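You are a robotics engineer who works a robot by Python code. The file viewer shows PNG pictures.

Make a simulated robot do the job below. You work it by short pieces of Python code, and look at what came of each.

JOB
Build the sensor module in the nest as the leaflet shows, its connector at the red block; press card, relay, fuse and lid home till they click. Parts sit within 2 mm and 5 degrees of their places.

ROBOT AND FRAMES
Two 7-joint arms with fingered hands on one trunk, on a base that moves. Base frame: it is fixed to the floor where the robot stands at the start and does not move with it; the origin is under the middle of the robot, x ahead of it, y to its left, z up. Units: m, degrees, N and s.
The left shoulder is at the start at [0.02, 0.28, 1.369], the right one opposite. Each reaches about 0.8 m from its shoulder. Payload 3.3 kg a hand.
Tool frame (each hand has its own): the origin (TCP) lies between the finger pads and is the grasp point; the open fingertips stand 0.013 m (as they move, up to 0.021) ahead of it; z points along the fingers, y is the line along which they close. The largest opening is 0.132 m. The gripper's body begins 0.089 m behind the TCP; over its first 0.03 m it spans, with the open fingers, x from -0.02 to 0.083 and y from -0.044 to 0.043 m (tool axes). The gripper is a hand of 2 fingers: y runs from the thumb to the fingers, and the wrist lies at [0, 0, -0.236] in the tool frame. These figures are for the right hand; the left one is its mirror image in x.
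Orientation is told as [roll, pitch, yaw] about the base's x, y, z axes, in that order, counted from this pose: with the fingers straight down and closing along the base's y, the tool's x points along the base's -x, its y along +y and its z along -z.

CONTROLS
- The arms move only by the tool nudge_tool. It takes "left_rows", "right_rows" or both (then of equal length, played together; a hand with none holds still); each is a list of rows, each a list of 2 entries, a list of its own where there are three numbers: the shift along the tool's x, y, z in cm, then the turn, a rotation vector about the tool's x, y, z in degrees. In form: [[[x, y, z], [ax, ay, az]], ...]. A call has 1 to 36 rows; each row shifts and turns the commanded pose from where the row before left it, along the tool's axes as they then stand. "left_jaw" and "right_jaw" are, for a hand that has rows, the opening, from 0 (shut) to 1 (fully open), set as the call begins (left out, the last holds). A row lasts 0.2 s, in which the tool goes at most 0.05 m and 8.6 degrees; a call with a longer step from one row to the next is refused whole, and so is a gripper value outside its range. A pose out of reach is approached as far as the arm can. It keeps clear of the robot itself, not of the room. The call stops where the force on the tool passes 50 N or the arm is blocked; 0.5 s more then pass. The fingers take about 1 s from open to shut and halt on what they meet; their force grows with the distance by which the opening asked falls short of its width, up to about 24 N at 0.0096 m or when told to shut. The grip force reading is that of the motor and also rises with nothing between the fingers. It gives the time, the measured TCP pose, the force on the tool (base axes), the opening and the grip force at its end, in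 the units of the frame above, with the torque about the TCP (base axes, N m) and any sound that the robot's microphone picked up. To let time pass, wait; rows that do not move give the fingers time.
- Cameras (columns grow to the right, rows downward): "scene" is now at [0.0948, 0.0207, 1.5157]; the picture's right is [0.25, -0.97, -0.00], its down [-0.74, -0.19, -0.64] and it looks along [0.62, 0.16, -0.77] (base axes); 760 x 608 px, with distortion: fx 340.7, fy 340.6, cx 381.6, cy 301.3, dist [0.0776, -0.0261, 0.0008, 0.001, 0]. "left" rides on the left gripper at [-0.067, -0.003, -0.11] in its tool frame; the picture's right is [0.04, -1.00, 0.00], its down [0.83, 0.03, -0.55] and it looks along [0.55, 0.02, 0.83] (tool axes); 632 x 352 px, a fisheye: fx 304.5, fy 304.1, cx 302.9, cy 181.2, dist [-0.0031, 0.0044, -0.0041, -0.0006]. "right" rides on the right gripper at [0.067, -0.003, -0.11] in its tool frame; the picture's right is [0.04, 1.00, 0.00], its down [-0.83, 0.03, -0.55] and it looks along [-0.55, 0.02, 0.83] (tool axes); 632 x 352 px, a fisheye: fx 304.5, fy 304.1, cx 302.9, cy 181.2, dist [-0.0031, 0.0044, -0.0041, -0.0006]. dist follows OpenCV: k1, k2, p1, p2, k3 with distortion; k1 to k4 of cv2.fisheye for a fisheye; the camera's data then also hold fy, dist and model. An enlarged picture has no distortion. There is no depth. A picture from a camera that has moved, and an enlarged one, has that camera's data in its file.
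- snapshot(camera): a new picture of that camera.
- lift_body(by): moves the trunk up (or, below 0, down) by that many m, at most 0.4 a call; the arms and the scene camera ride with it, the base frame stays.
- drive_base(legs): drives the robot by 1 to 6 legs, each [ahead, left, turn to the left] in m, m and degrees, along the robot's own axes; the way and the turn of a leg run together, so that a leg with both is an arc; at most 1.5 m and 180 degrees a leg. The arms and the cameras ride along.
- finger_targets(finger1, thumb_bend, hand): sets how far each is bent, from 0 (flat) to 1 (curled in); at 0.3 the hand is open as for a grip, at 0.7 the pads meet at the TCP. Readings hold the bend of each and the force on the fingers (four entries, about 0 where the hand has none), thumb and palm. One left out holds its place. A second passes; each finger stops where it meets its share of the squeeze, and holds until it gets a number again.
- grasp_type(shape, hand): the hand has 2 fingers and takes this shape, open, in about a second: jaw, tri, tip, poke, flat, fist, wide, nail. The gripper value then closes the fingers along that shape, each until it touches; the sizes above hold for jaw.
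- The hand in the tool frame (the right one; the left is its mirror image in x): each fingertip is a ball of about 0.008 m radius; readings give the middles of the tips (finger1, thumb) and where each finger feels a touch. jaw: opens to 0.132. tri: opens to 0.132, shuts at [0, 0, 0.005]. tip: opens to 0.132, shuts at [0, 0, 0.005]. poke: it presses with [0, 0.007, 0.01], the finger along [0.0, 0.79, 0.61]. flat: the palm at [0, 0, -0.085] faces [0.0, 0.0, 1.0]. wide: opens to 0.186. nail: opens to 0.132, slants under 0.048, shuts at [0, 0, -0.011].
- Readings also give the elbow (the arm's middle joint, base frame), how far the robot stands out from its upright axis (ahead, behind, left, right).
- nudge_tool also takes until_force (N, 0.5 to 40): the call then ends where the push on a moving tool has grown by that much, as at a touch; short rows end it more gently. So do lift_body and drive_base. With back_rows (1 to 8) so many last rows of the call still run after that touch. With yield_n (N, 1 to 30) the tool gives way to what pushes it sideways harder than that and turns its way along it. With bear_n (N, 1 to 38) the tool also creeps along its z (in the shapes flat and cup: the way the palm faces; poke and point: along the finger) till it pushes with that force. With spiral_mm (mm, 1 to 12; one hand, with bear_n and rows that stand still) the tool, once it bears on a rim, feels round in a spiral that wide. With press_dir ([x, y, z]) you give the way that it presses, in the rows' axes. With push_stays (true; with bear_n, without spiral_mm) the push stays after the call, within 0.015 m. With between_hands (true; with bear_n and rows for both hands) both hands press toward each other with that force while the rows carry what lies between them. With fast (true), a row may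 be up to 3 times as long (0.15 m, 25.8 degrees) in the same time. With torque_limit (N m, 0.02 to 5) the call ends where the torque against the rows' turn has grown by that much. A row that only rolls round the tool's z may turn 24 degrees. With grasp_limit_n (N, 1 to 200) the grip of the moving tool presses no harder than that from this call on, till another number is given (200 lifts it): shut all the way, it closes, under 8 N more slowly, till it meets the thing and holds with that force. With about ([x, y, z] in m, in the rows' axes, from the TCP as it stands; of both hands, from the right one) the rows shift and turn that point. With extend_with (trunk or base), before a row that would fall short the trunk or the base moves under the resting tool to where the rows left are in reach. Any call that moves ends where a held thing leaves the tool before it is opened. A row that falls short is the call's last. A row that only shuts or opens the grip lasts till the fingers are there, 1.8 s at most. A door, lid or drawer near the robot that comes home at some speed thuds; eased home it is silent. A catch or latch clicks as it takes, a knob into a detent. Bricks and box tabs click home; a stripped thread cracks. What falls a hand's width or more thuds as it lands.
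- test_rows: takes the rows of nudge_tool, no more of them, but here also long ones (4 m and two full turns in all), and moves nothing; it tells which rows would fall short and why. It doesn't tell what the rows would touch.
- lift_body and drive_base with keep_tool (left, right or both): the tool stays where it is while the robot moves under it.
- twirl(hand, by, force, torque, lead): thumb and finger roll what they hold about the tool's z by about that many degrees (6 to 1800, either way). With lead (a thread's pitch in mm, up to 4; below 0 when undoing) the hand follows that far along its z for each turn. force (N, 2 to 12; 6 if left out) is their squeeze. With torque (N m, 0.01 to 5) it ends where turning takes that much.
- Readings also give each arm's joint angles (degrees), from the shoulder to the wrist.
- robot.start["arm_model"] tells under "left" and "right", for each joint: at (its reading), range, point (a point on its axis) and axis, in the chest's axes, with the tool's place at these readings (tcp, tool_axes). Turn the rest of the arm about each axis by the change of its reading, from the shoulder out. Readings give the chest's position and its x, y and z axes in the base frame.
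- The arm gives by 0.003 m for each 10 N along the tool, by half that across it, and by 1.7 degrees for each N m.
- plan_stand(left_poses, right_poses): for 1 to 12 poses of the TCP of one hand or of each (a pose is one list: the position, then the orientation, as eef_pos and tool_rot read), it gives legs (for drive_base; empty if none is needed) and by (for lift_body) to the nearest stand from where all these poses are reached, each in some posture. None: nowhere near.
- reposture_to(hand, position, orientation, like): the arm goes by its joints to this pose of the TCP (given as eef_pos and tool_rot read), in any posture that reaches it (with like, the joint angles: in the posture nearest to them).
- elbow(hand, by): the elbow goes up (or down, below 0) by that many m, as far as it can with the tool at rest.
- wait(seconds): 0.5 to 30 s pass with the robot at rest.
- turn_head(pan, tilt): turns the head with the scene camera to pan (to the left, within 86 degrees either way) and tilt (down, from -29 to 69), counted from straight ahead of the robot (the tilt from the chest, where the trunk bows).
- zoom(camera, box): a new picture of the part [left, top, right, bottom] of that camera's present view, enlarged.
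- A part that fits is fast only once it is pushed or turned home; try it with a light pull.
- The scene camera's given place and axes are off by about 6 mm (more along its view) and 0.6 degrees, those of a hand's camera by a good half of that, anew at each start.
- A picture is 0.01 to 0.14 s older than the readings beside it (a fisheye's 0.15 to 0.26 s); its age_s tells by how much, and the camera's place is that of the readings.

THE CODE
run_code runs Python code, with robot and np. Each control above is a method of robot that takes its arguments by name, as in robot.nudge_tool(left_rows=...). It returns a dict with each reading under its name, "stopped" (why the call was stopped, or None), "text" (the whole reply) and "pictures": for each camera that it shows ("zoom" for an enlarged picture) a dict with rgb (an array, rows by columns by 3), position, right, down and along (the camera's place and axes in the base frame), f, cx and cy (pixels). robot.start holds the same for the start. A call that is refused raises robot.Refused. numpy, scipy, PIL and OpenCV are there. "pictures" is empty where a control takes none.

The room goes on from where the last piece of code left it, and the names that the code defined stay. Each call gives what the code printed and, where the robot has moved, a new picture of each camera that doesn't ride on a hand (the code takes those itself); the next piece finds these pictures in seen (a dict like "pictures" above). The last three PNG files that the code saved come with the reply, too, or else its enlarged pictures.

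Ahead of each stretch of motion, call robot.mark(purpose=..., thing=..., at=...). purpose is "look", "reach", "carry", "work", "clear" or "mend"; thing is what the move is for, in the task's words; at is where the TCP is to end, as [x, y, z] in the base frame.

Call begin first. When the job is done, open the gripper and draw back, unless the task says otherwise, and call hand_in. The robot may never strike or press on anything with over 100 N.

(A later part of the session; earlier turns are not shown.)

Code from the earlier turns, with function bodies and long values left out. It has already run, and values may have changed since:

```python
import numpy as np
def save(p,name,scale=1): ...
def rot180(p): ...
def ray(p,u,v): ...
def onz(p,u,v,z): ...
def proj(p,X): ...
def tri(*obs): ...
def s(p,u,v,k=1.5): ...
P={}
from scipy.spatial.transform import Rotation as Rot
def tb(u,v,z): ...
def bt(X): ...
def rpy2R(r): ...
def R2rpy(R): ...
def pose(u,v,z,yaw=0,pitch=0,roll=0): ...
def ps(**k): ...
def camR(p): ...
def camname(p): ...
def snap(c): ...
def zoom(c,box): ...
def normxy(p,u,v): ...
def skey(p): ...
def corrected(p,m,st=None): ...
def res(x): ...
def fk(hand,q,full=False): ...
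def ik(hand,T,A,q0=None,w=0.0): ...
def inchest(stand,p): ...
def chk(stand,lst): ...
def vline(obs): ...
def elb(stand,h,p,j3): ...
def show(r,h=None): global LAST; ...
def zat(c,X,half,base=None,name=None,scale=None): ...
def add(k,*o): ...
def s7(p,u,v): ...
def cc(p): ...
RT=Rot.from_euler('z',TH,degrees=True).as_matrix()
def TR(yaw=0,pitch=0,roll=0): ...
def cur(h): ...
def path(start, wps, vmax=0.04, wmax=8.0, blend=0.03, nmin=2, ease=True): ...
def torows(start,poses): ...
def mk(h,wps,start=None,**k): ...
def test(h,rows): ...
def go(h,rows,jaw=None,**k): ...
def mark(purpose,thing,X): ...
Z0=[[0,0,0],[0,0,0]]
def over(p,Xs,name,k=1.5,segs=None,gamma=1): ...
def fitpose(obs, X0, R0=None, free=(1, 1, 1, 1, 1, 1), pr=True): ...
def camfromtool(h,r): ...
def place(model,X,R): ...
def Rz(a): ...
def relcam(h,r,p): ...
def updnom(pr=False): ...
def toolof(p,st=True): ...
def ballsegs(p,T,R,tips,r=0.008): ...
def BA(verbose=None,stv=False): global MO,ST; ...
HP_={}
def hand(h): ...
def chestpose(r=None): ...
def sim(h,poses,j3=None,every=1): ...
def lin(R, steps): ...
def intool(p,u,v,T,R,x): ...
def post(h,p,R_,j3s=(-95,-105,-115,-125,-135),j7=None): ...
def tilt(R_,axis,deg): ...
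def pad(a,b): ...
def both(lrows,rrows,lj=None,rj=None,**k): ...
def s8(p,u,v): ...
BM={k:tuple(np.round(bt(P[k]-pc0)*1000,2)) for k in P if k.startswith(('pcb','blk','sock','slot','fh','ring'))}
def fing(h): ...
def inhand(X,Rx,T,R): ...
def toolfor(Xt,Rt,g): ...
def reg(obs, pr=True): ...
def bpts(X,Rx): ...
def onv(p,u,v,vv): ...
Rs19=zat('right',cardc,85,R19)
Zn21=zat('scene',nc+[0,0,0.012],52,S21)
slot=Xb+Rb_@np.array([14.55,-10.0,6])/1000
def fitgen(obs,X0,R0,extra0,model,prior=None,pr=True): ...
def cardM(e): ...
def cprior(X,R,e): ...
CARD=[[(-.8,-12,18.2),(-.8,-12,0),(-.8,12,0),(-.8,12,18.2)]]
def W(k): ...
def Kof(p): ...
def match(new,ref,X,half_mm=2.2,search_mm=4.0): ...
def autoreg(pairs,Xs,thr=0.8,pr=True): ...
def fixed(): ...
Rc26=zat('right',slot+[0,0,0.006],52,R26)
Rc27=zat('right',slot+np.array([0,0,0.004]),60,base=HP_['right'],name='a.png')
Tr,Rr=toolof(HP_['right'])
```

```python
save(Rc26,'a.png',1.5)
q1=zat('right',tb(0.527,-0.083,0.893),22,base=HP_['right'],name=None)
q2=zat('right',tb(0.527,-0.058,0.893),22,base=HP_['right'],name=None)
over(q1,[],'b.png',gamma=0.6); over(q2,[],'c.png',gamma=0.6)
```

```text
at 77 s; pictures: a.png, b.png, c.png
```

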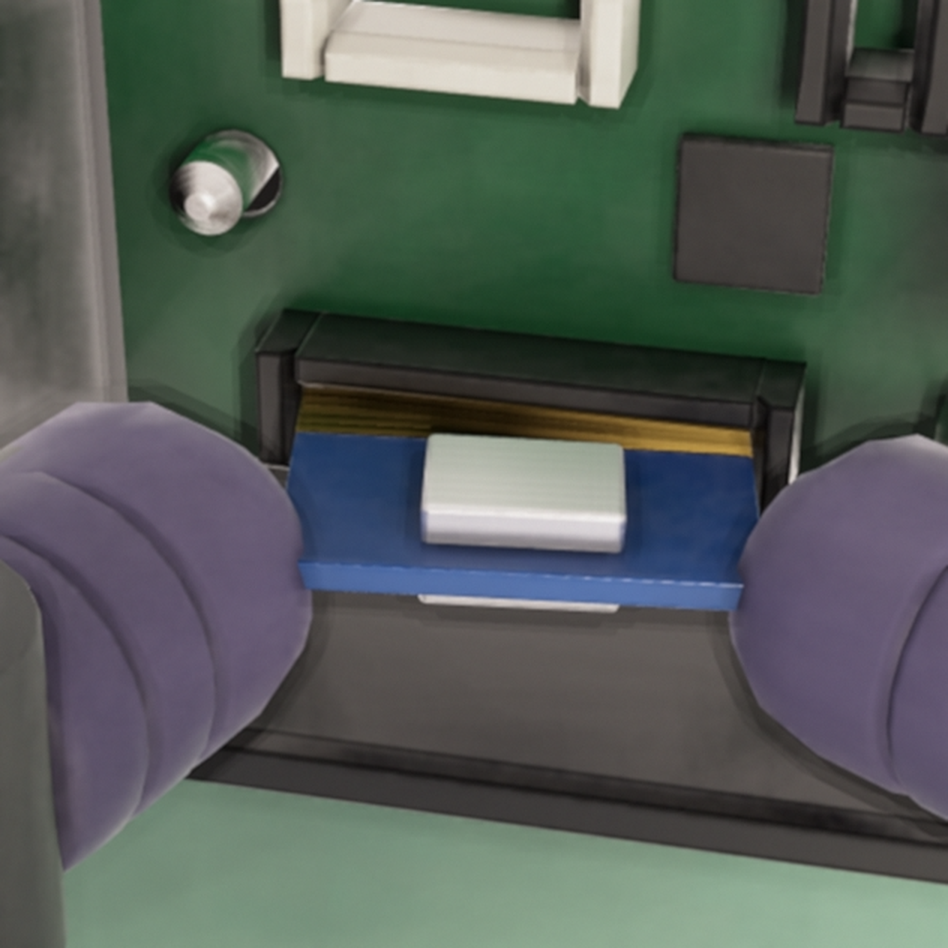

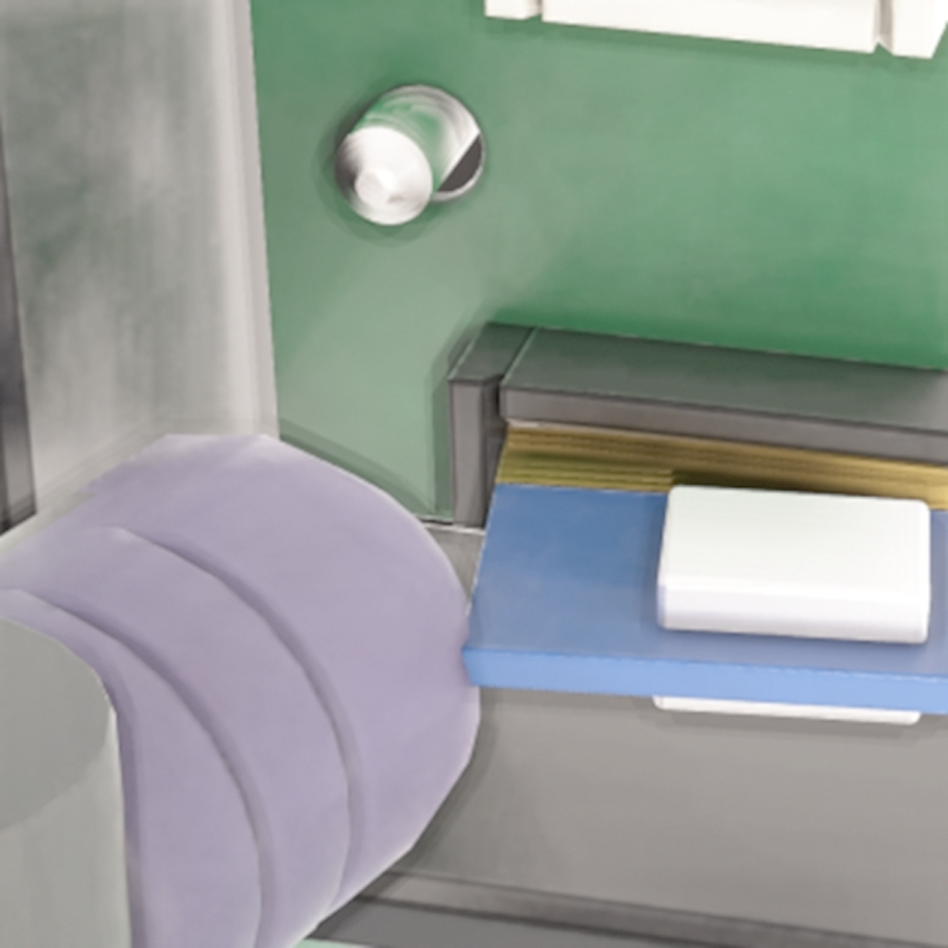

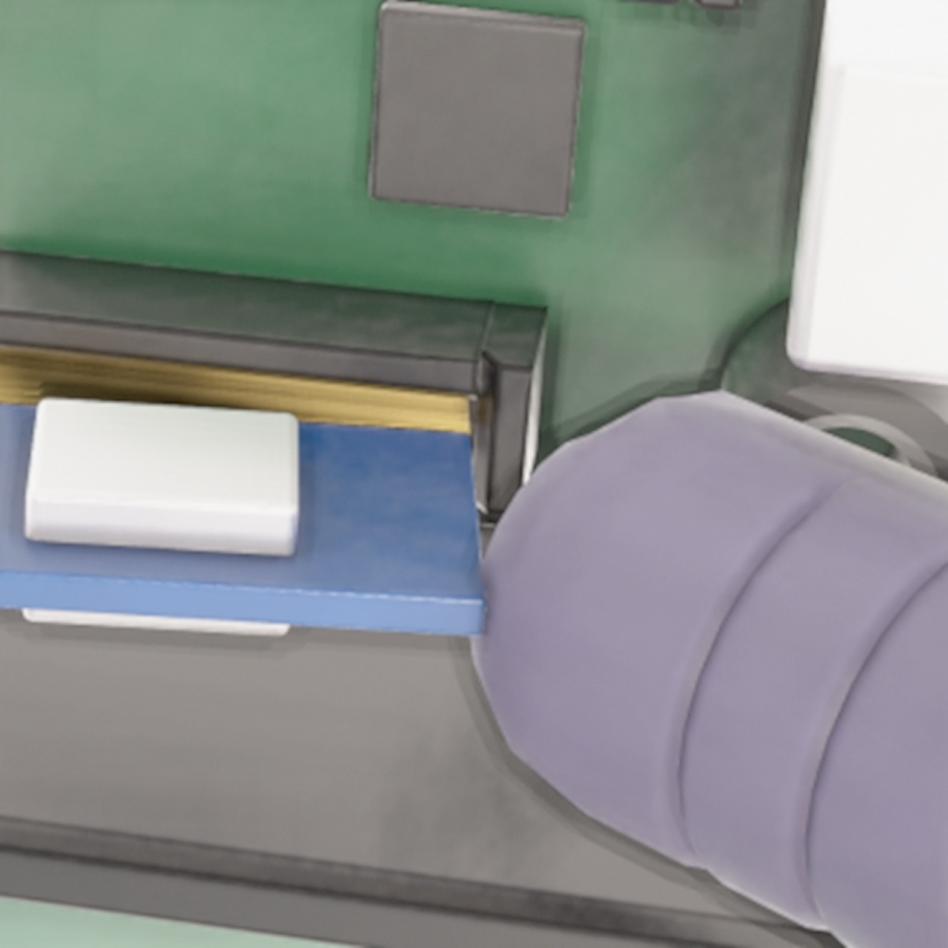

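```python
T0=Tr.copy()
tgt=tb(0.5275,-0.0705,0.9255)
wps=[(T0+[0,0,0.008],Rr),(tgt,TR(0.5))]
rows=mk('right',wps,start=(Tr,Rr),vmax=0.006,wmax=4,blend=0.003)
print(len(rows)); 
mark('clear','card',tgt)
r=go('right',rows); fing('right')
Tr,Rr=hand('right')
Rc28=zat('right',slot+np.array([0,0,0.004]),60,base=HP_['right'],name='a.png')
autoreg((Rc28,Rc27),fixed()); Tr,Rr=toolof(HP_['right']); print(bt(Tr)*1000, Rot.from_matrix(RT.T@Rr).as_euler('xyz',degrees=True))
Lc28=zat('left',slot+np.array([0,0,0.004]),40,name='b.png')
Zc28=zat('scene',slot+np.array([0,0,0.004]),50,name='c.png')
```

```text
6
t 78.4 stopped: None
  right tab [ 0.5281 -0.0703  0.9257] rot [-0.2   0.1   0.75] F [-0.1, 0.1, 0.4] M [0.02, 0.02, 0.01] w 0.0267 gf 0.1
    q [119.8, -3.2, -110.8, 95.7, -65.0, 25.3, 95.5] elbow [ 0.4489 -0.2592  1.2904] tips [[-0.0005, 0.021, 0.0047], [-0.0006, -0.0226, 0.0052]]
   ["right joints allow a turn about the tool's z of: [80.0, -200.0]", 'stops so far: 1']
   chest [ 0.1889 -0.0048  1.1649]
   fingers [0.1, 0.0, 0.0, 0.0, 0.0, 0.0] touch None meanF None
autoreg right 6 pts rms 0.127 [-0.85 -0.19  0.32] [-0.3  0.2  0.3]
[527.5198 -70.4047 924.9539] [-179.8789   -0.1383 -179.2608]
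at 78 s; pictures: scene, a.png, b.png, c.png
```

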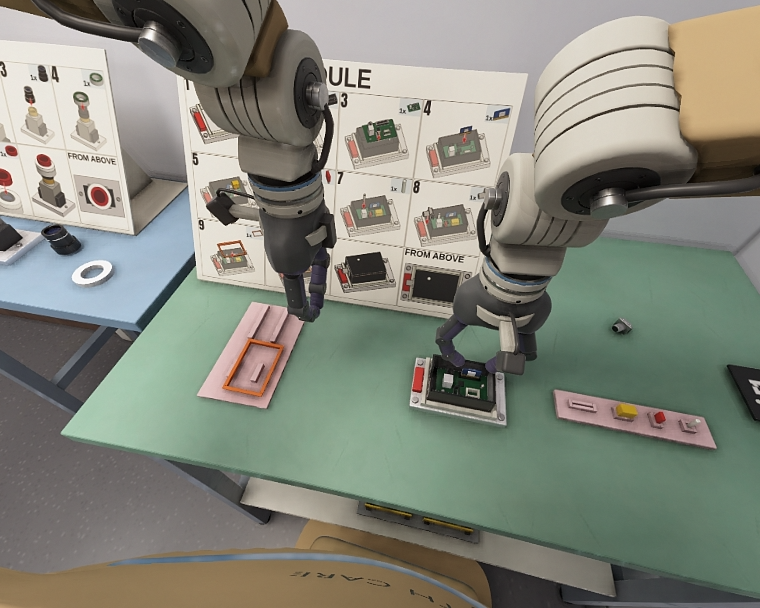

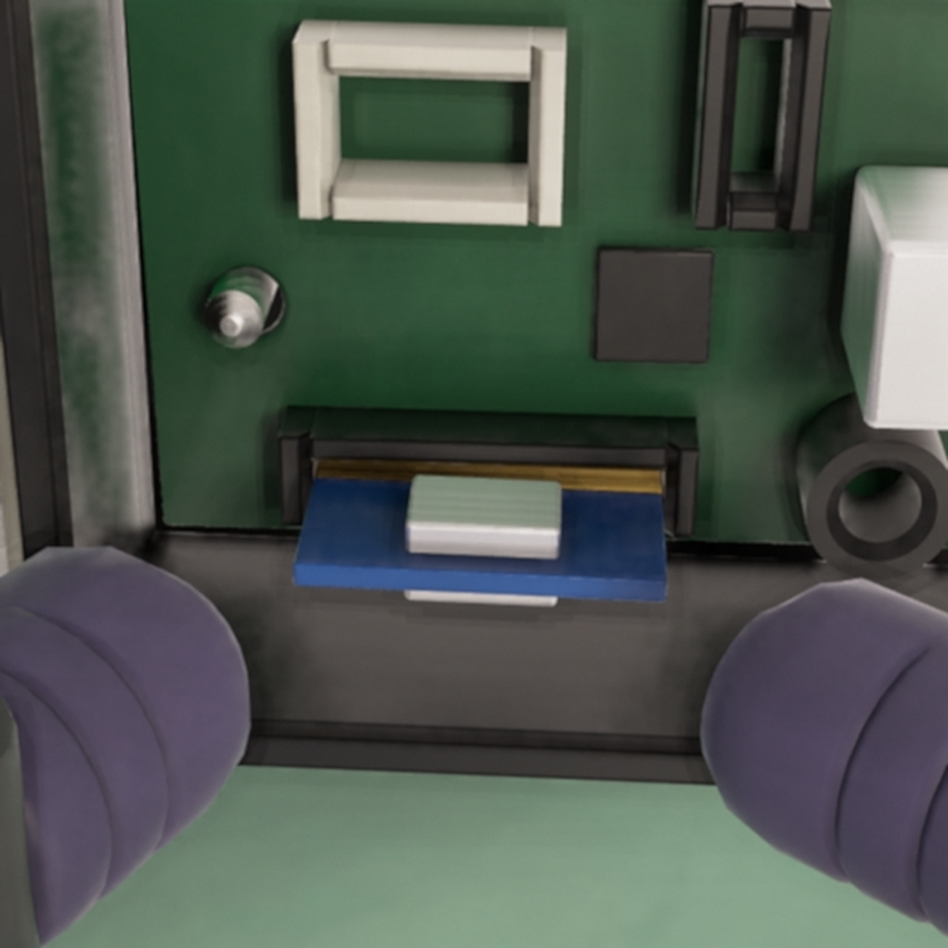

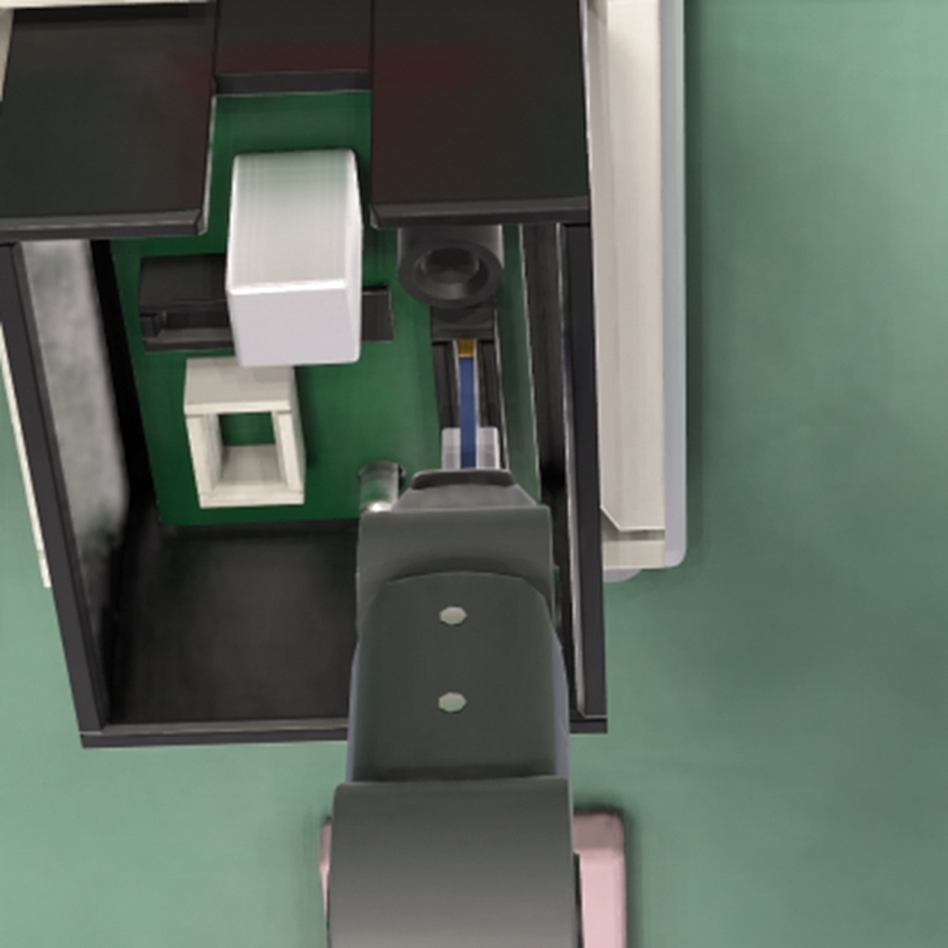

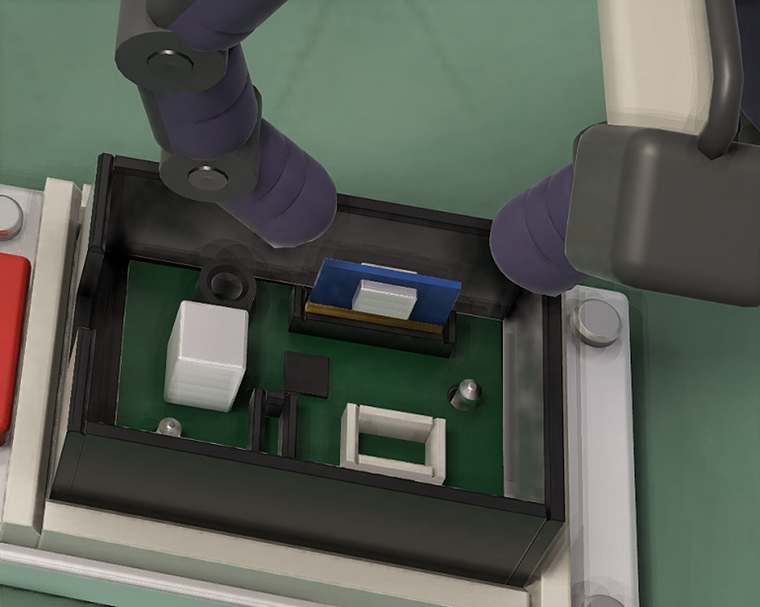

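```python
autoreg((Zc28,Zn21),fixed())
X1,e1=tri((cc(Rc28),*s(Rc28,293,563)[1:]),(cc(Zc28),461,284)); print(bt(X1)*1000,e1)
X2,e2=tri((cc(Rc28),*s(Rc28,667,579)[1:]),(cc(Zc28),324,262)); print(bt(X2)*1000,e2)
for (u,v) in [(293,563),(293,585),(667,579),(667,601)]:
    o,d=ray(cc(Rc28),*s(Rc28,u,v)[1:]); o=bt(o); d=bt(d)
    print((u,v),[np.round((o+d*(zz-o[2])/d[2])*1000,2) for zz in (0.903,0.904)])
print(robot.start.keys())
```

```text
autoreg scene 12 pts rms 0.197 [-0.19  0.05  0.37] [ 0.2 -0.2 -1.3]
[525.7182 -82.2759 906.9535] [0.4, 0.4]
[526.9109 -58.9215 904.0951] [0.2, 0.2]
(293, 563) [array([527.31, -82.92, 903.  ]), array([526.83, -82.82, 904.  ])]
(293, 585) [array([528.87, -82.93, 903.  ]), array([528.38, -82.83, 904.  ])]
(667, 579) [array([527.2 , -58.93, 903.  ]), array([526.71, -59.01, 904.  ])]
(667, 601) [array([528.76, -58.81, 903.  ]), array([528.26, -58.89, 904.  ])]
dict_keys(['stopped', 'text', 'time_s', 'left_eef_pos', 'left_tool_rot', 'left_force', 'left_moment', 'left_width', 'left_finger_force', 'left_shape', 'left_bend', 'left_finger forces', 'left_fingertips', 'left_joint angles', 'left_elbow', 'right_eef_pos', 'right_tool_rot', 'right_force', 'right_moment', 'right_width', 'right_finger_force', 'right_shape', 'right_bend', 'right_finger forces', 'right_fingertips', 'right_joint angles', 'right_elbow', 'trunk travel left (down, up)', 'robot x, y, heading', 'stands out', 'chest position', 'chest axes', 'head pan, tilt', 'pictures', 'arm_model'])
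at 78 s; pictures: none, as the robot has not moved
```

```python
mark('work','card',tb(0.5275,-0.0707,0.913))
rows=lin(Rr,[[0,-0.15,-1.5],[0,-0.15,-2.5],[0,0,-2.5]]+[[0,0,-1.5]]*9)
r=go('right',rows,jaw=0,until_force=15,grasp_limit_n=20); fing('right')
Tr,Rr=hand('right')
Rc29=zat('right',slot+np.array([0,0,0.004]),60,base=HP_['right'],name='a.png')
Zc29=zat('scene',slot+np.array([0,0,0.004]),50,name='c.png')
```

```text
t 81.2 stopped: stopped in row 12 (right hand): the force on the tool changed by as much as was asked; the commanded pose now lies on the row's line, as far along as the tool got
  right tab [ 0.528  -0.0711  0.9145] rot [-0.2   0.1   0.65] F [-0.2, -1.2, 2.3] M [-0.04, -0.02, 0.03] w 0.0002 gf 20.1
    q [118.3, -3.3, -111.3, 95.5, -64.8, 23.9, 95.4] elbow [ 0.4572 -0.2578  1.285 ] tips [[0.0001, 0.005, 0.0034], [0.0007, -0.0053, 0.0032]]
   ["right joints allow a turn about the tool's z of: [80.0, -190.0]", 'heard: snap', 'stops so far: 1', "stopped in row 12 (right hand): the force on the tool changed by as much as was asked; the commanded pose now lies on the row's line, as far along as the tool got"]
   chest [ 0.1888 -0.0048  1.1648]
   fingers [0.1, 0.0, 0.1, 0.0, 0.0, 0.0] touch None meanF None
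at 81 s; pictures: scene, a.png, c.png
```

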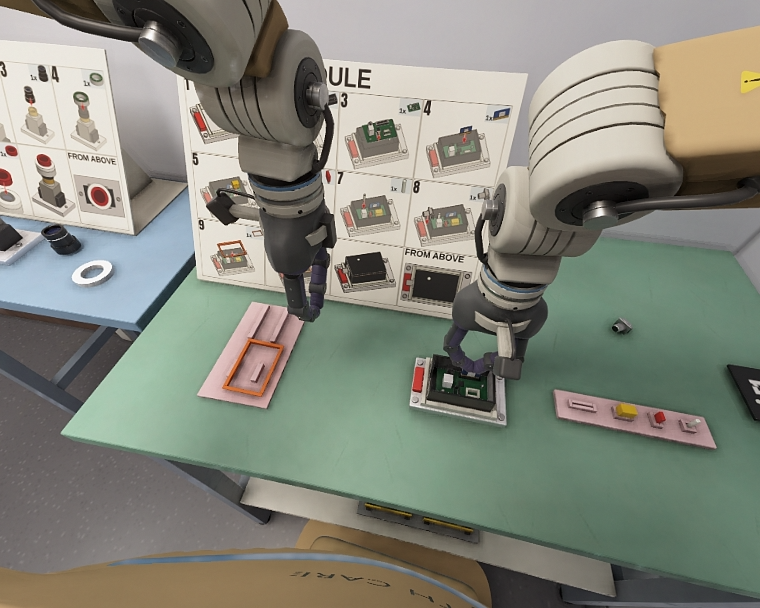

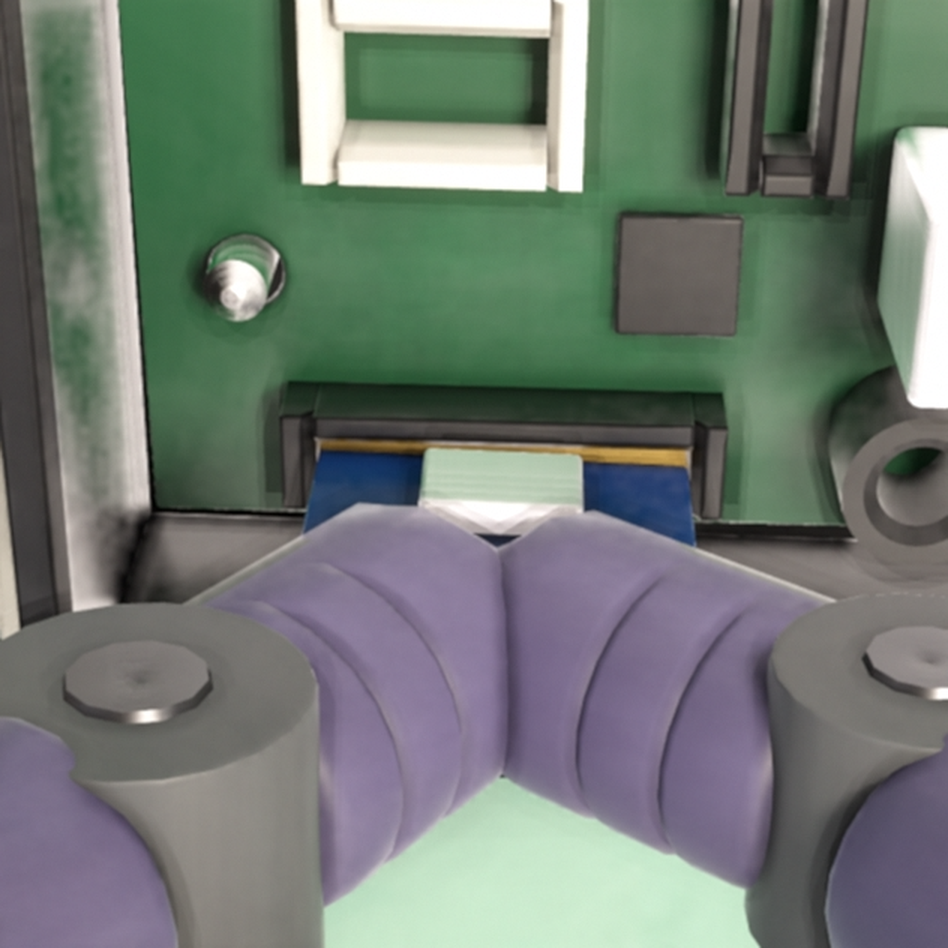

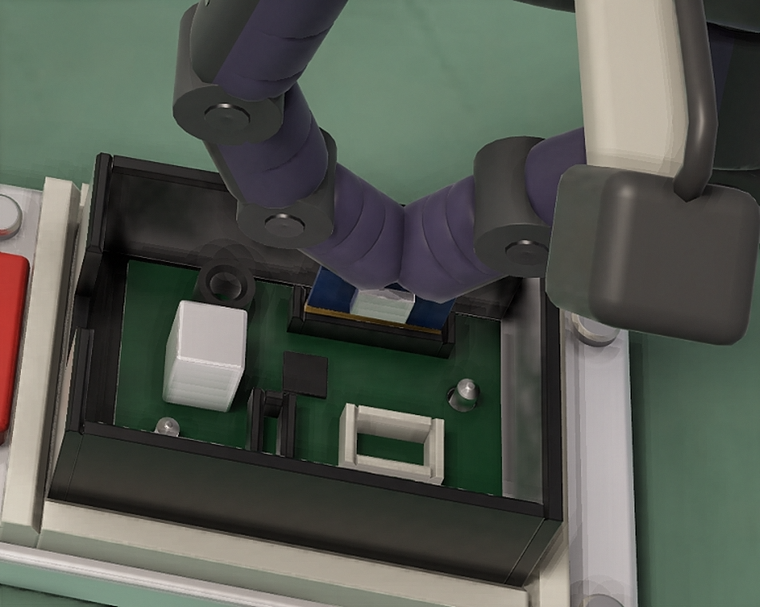

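```python
relay0=np.mean([P['relay '+k] for k in ('BL','BR','FR','FL')],0); print(bt(relay0)*1000,[np.round(bt(P['relay '+k])*1000,1) for k in ('BL','BR','FR','FL')])
Zs29=zat('scene',tb(0.525,-0.29,0.88),60)
over(Zs29,[P[k] for k in P if k.startswith(('relay','fuse','pipe','strip'))],'a.png',k=1.3)
q=zoom('scene',[330,180,420,252]); save(q,'b.png')
print([ (k,'skey',skey(globals()[k])) for k in ['Rs15','Rs19','Rs6a','Rs6b']])
over(Rs19,[P[k] for k in P if k.startswith(('relay','fuse','pipe','strip'))],'c.png')
```

```text
[ 524.8312 -265.533   888.2038] [array([ 530.6, -257.3,  888.2]), array([ 530.8, -273.9,  887.9]), array([ 519.1, -273.9,  888.2]), array([ 518.8, -257. ,  888.5])]
[('Rs15', 'skey', ('right', np.float64(0.5087), np.float64(-0.0374), np.float64(1.0197), np.float64(0.5025), np.float64(0.2235), np.float64(-0.8352))), ('Rs19', 'skey', ('right', np.float64(0.5072), np.float64(-0.0384), np.float64(1.0019), np.float64(0.5043), np.float64(0.2326), np.float64(-0.8317))), ('Rs6a', 'skey', ('right', np.float64(0.4983), np.float64(-0.0811), np.float64(1.0552), np.float64(0.5033), np.float64(0.2249), np.float64(-0.8344))), ('Rs6b', 'skey', ('right', np.float64(0.4983), np.float64(-0.0811), np.float64(1.0552), np.float64(0.5033), np.float64(0.2249), np.float64(-0.8344)))]
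at 81 s; pictures: a.png, b.png, c.png
```

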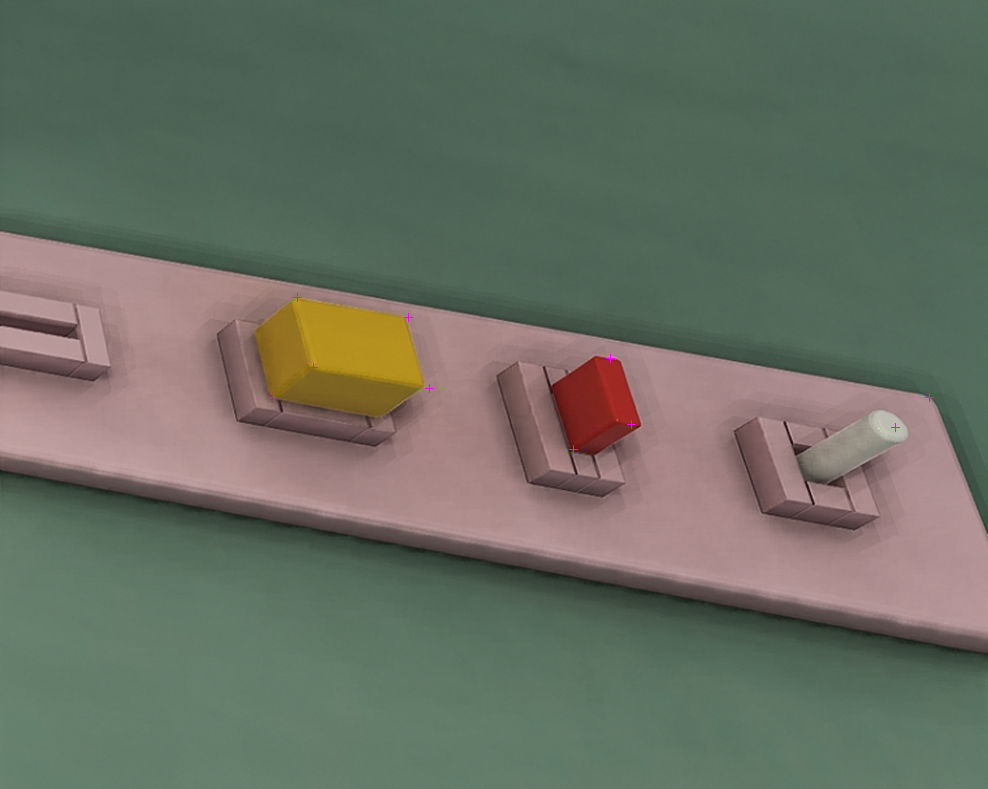

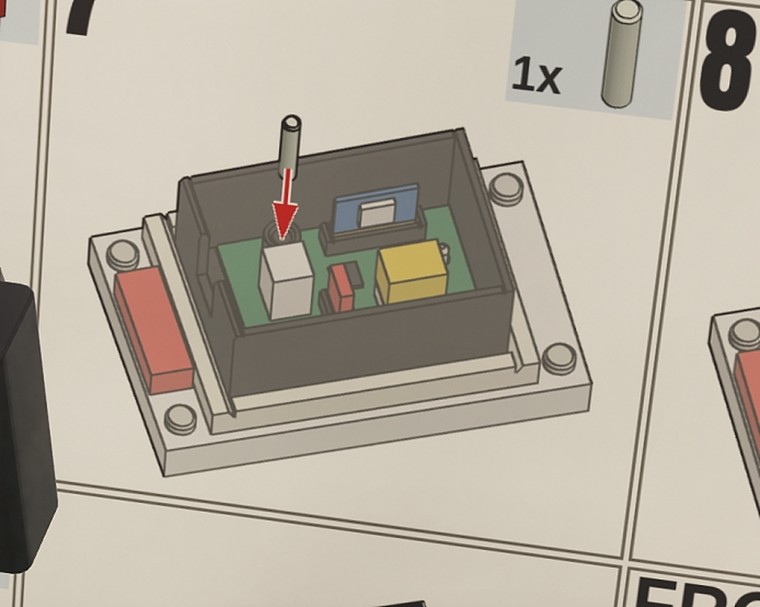

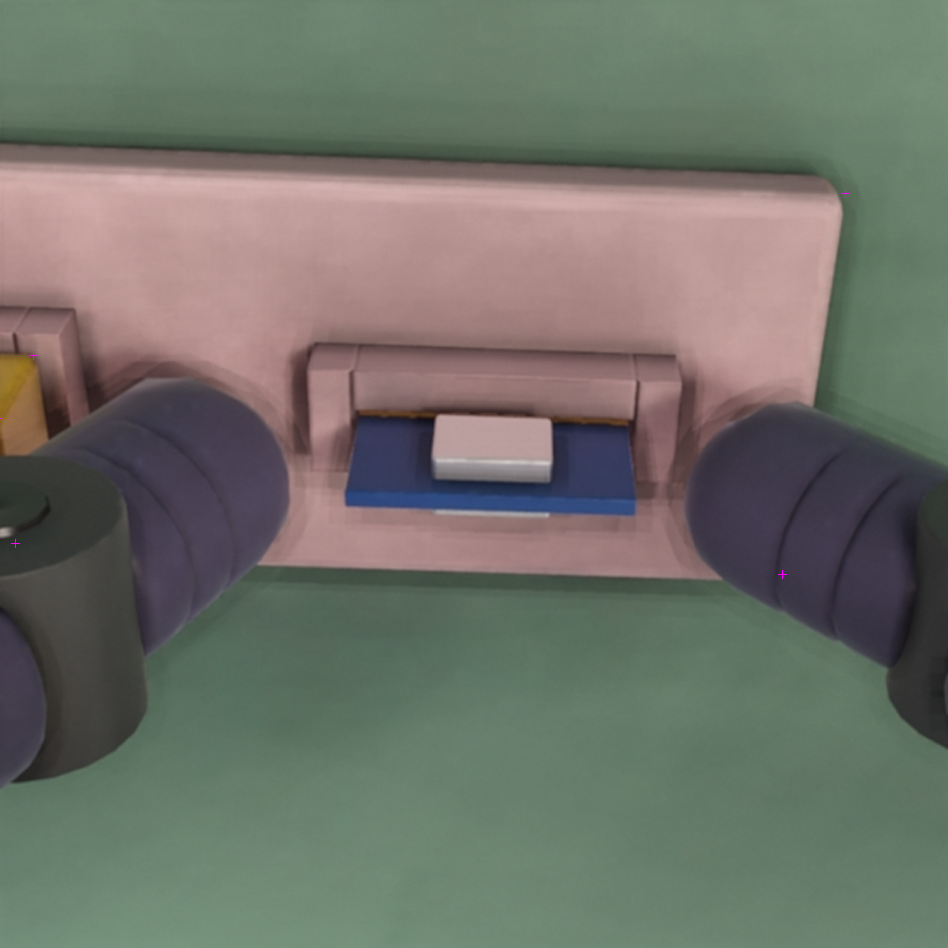

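```python
autoreg((Rc29,Rc28),fixed())
def onu(p,u,v,uu):
    o,d=ray(cc(p),u,v); o=bt(o); d=bt(d); return np.round((o+d*(uu-o[0])/d[0])*1000,2)
print('before',onu(*s(Rc28,316,478),0.5269),onu(*s(Rc28,662,492),0.5269))
print('after',onu(*s(Rc29,320,451),0.5269),onu(*s(Rc29,688,466),0.5269))
print('slot front wall top inner edge', onz(cc(Rc28),*s(Rc28,490,462)[1:],0.8889), bt(onz(cc(Rc29),*s(Rc29,490,438)[1:],0.8889)), bt(onz(cc(Rc28),*s(Rc28,490,462)[1:],0.8889)))
q=zoom('scene',[368,198,388,214]); save(q,'b.png')
q=zat('right',tb(0.527,-0.06,0.890),18,base=HP_['right']); over(q,[],'a.png',gamma=0.6)
print(bt(toolof(HP_['right'])[0])*1000)
```

```text
autoreg right 13 pts rms 0.076 [-0.34 -0.99  1.34] [-0.3 -0.2  0. ]
before [526.9  -82.53 890.44] [526.9  -58.74 889.98]
after [526.9  -82.66 889.24] [526.9  -58.75 888.93]
slot front wall top inner edge [0.5152 0.1265 0.8889] [ 0.5256 -0.0717  0.8889] [ 0.5258 -0.0707  0.8889]
[528.7575 -70.7213 915.5043]
at 81 s; pictures: b.png, a.png
```

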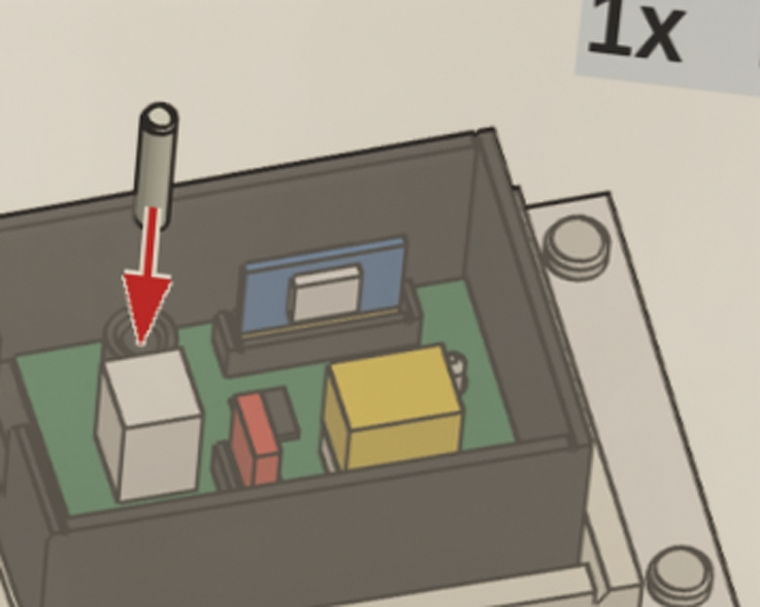

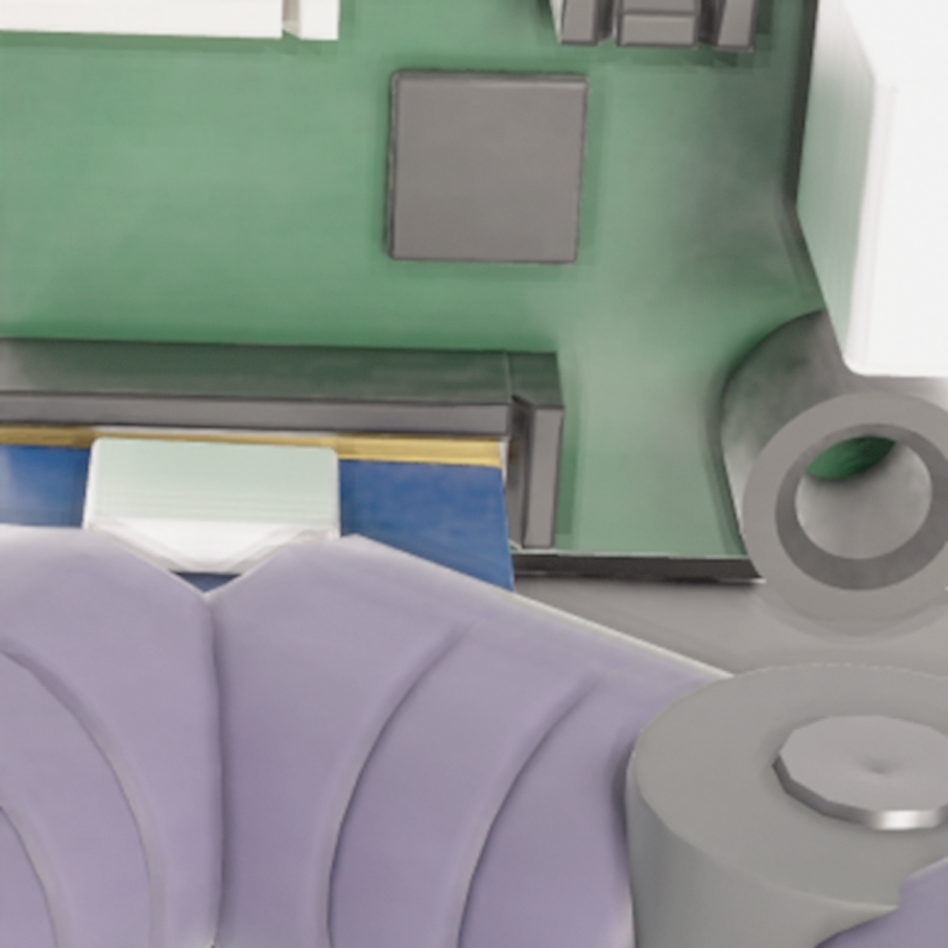

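```python
Tr,Rr=toolof(HP_['right'])
tgt=tb(0.5228,-0.2655,0.9115)
wps=[(tb(0.528,-0.074,0.940),TR(0)),(tb(0.523,-0.255,0.938),TR(0)),(tgt,TR(0))]
rows=mk('right',wps,start=(Tr,Rr),vmax=0.035,blend=0.02)
test('right',rows)
mark('reach','relay',tb(0.5228,-0.2655,0.8912))
r=go('right',rows,jaw=0.2,grasp_limit_n=6); fing('right')
Tr,Rr=hand('right')
Rs30=zat('right',relay0+np.array([0,0,-0.005]),70,base=HP_['right'])
over(Rs30,[P[k] for k in P if k.startswith(('relay','fuse','pipe','strip'))],'a.png')
Zn30=zat('scene',tb(0.513,-0.058,0.89),50,name='c.png')
```

```text
test 10 rows: every row is in reach
right fingertips at the last pose, as now bent (base frame): [[0.581, -0.051, 0.905], [0.584, -0.06, 0.906]]
t 84.2 stopped: None
  right tab [ 0.5223 -0.2638  0.9088] rot [0.1  0.   0.05] F [-0.7, -0.6, 0.4] M [-0.02, 0.02, 0.0] w 0.0273 gf 0.1
    q [121.6, 31.1, -119.6, 116.8, -66.9, 16.3, 79.1] elbow [ 0.4162 -0.4298  1.2769] tips [[0.0, 0.021, 0.0049], [-0.0002, -0.0223, 0.0039]]
   ["right joints allow a turn about the tool's z of: [90.0, -250.0]", 'stops so far: 1']
   chest [ 0.188  -0.0076  1.1633]
   fingers [0.0, 0.0, 0.1, 0.0, 0.0, 0.1] touch None meanF None
at 84 s; pictures: scene, a.png, c.png
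```

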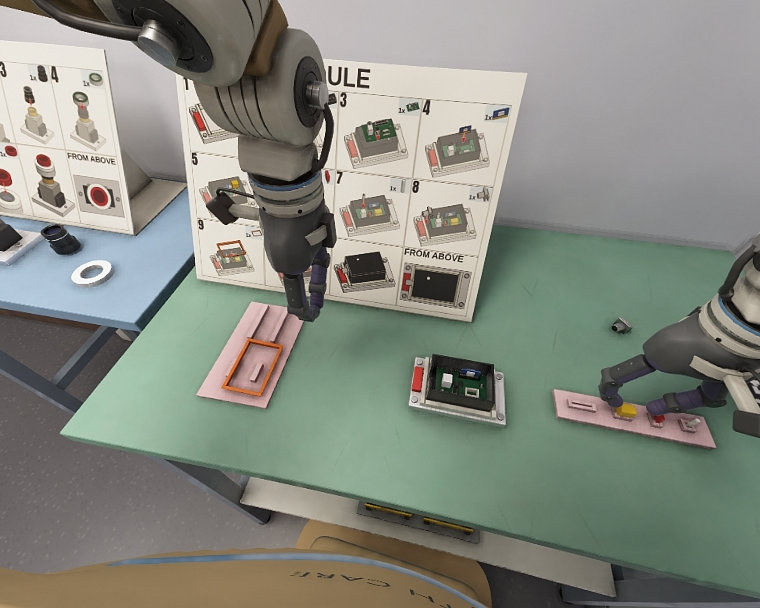

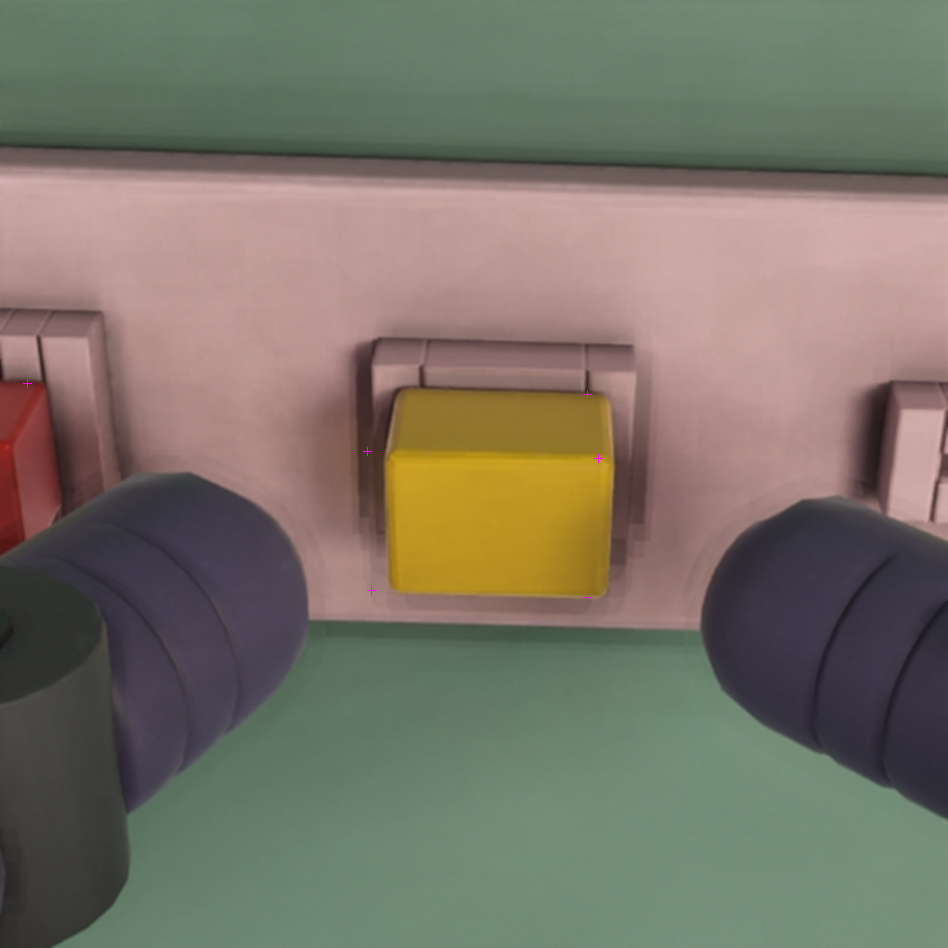

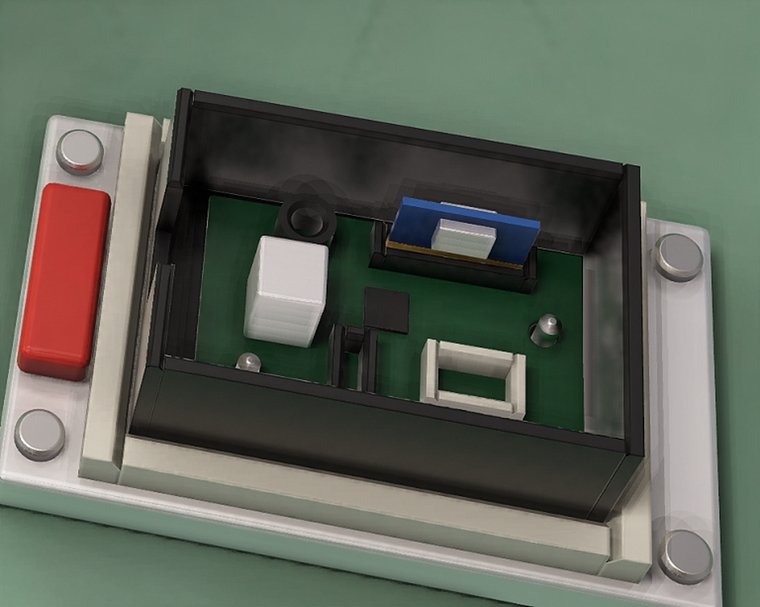

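```python
reg([('relay FR',*s(Rs30,385,453)),('relay FL',*s(Rs30,614,459)),('relay BL',*s(Rs30,608,599)),('relay BR',*s(Rs30,388,593)),('relay FLb',*s(Rs30,610,394)),('fuse FLb',*s(Rs30,44,382))])
Tr,Rr=toolof(HP_['right']); print(bt(Tr)*1000, Rot.from_matrix(RT.T@Rr).as_euler('xyz',degrees=True))
for k,(u,v) in dict(FR=(385,453),FL=(614,459),BL=(608,599),BR=(388,593)).items(): print(k,np.round(bt(onz(cc(Rs30),*s(Rs30,u,v)[1:],0.8882))*1000,2))
print(onu(*s(Rs30,610,394),0.519),onu(*s(Rs30,396,388),0.519))
Zs30=zat('scene',relay0,35)
over(Zs30,[P[k] for k in P if k.startswith(('relay','fuse','pipe','strip'))],'b.png',k=1.3,segs=ballsegs(Zs30,Tr,Rr,LAST['right_fingertips']))
over(Rs30,[P[k] for k in P if k.startswith(('relay','fuse','pipe','strip'))],'a.png',segs=ballsegs(Rs30,Tr,Rr,LAST['right_fingertips']))
```

```text
reg right [ 0.3  -1.34 -0.75] [-0.7 -0.3 -0.1] res [0.1  0.28 0.16 0.14 0.32 0.11]
[ 523.1856 -264.0314  907.872 ] [-179.9665   -0.1495 -179.8231]
FR [ 519.17 -274.02  888.2 ]
FL [ 518.96 -257.31  888.2 ]
BL [ 530.61 -257.14  888.2 ]
BR [ 530.78 -273.93  888.2 ]
[ 519.   -257.4   876.11] [ 519.   -274.1   876.57]
at 84 s; pictures: b.png, a.png
```

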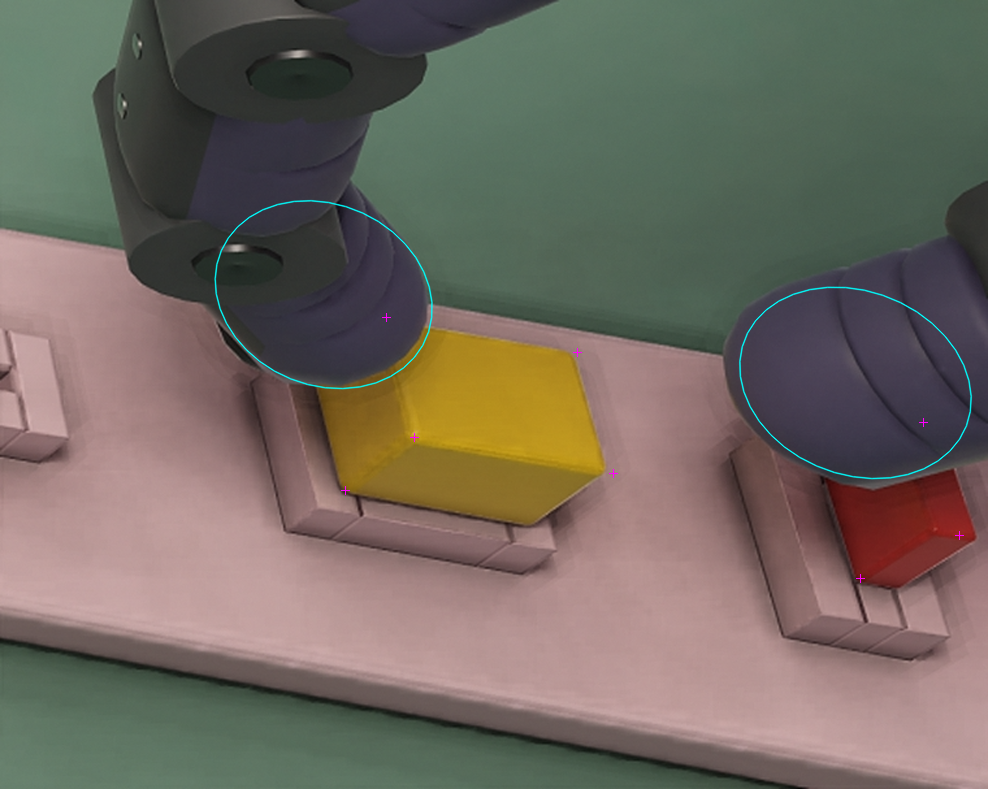

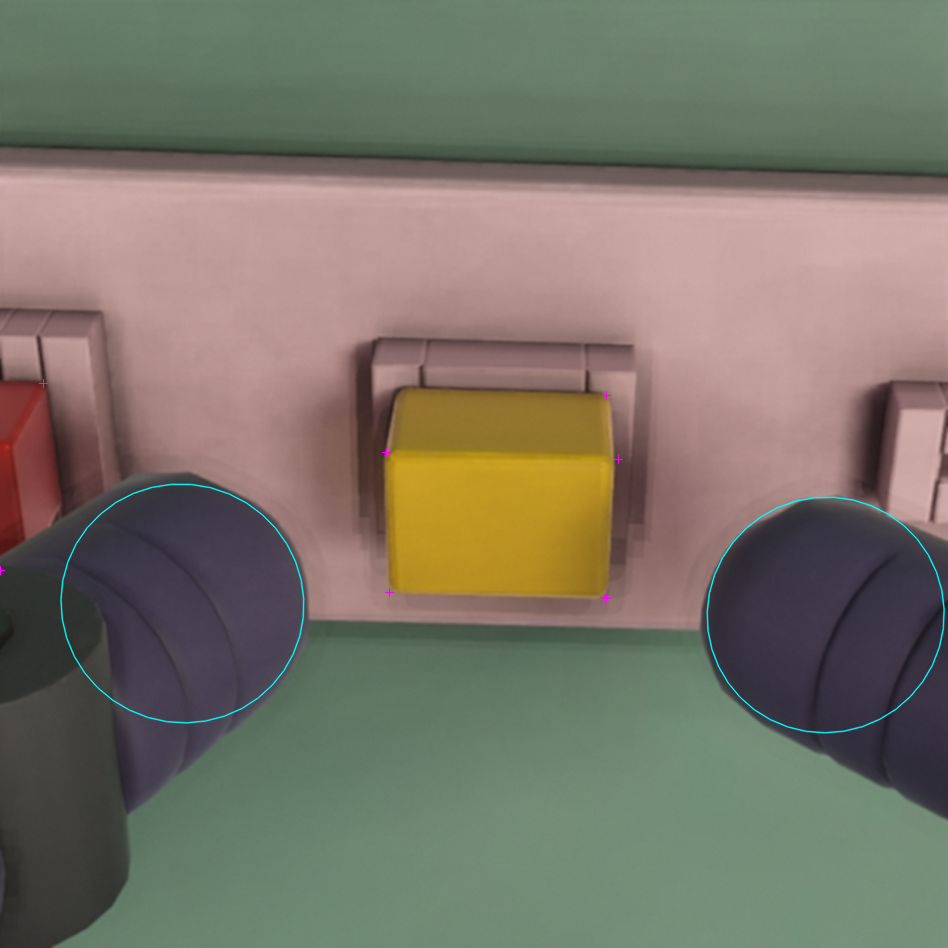

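```python
tgt=tb(0.5229,-0.2657,0.8912)
rows=mk('right',[(tgt,TR(0.5))],start=(Tr,Rr),vmax=0.008)
r=go('right',rows); fing('right')
Tr,Rr=hand('right')
Rs31=zat('right',relay0+np.array([0,0,-0.005]),70,base=HP_['right'])
SP=[P[k] for k in P if k.startswith(('relay','fuse','pipe','strip'))]
# extra strip features from the last view
for i,(u,v) in enumerate([(374,365),(422,366),(587,370),(635,372),(104,336),(40,334),(892,407),(944,408)]):
    P['strip h%d'%i]=onz(cc(Rs30),*s(Rs30,u,v)[1:],0.874)
SP=[P[k] for k in P if k.startswith(('relay','fuse','pipe','strip'))]
autoreg((Rs31,Rs30),SP); Tr,Rr=toolof(HP_['right']); print(bt(Tr)*1000, Rot.from_matrix(RT.T@Rr).as_euler('xyz',degrees=True))
over(Rs31,SP,'a.png',segs=ballsegs(Rs31,Tr,Rr,LAST['right_fingertips']))
```

```text
t 85.3 stopped: None
  right tab [ 0.5226 -0.267   0.8926] rot [0.1  0.   0.15] F [0.0, 0.1, -0.5] M [0.02, -0.01, 0.02] w 0.0273 gf 0.0
    q [120.3, 31.0, -122.0, 116.5, -64.7, 14.2, 78.5] elbow [ 0.4211 -0.4281  1.2749] tips [[0.0, 0.021, 0.0049], [-0.0002, -0.0223, 0.0039]]
   ["right joints allow a turn about the tool's z of: [90.0, -250.0]", 'stops so far: 1']
   chest [ 0.1888 -0.0065  1.1631]
   fingers [0.0, 0.0, 0.0, 0.1, 0.0, 0.0] touch None meanF None
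autoreg right 9 pts rms 0.116 [0.31 0.68 2.26] [ 0.2 -0.3  0. ]
[ 523.0692 -264.9357  894.983 ] [ 179.9003   -0.1539 -179.731 ]
at 85 s; pictures: scene, a.png
```

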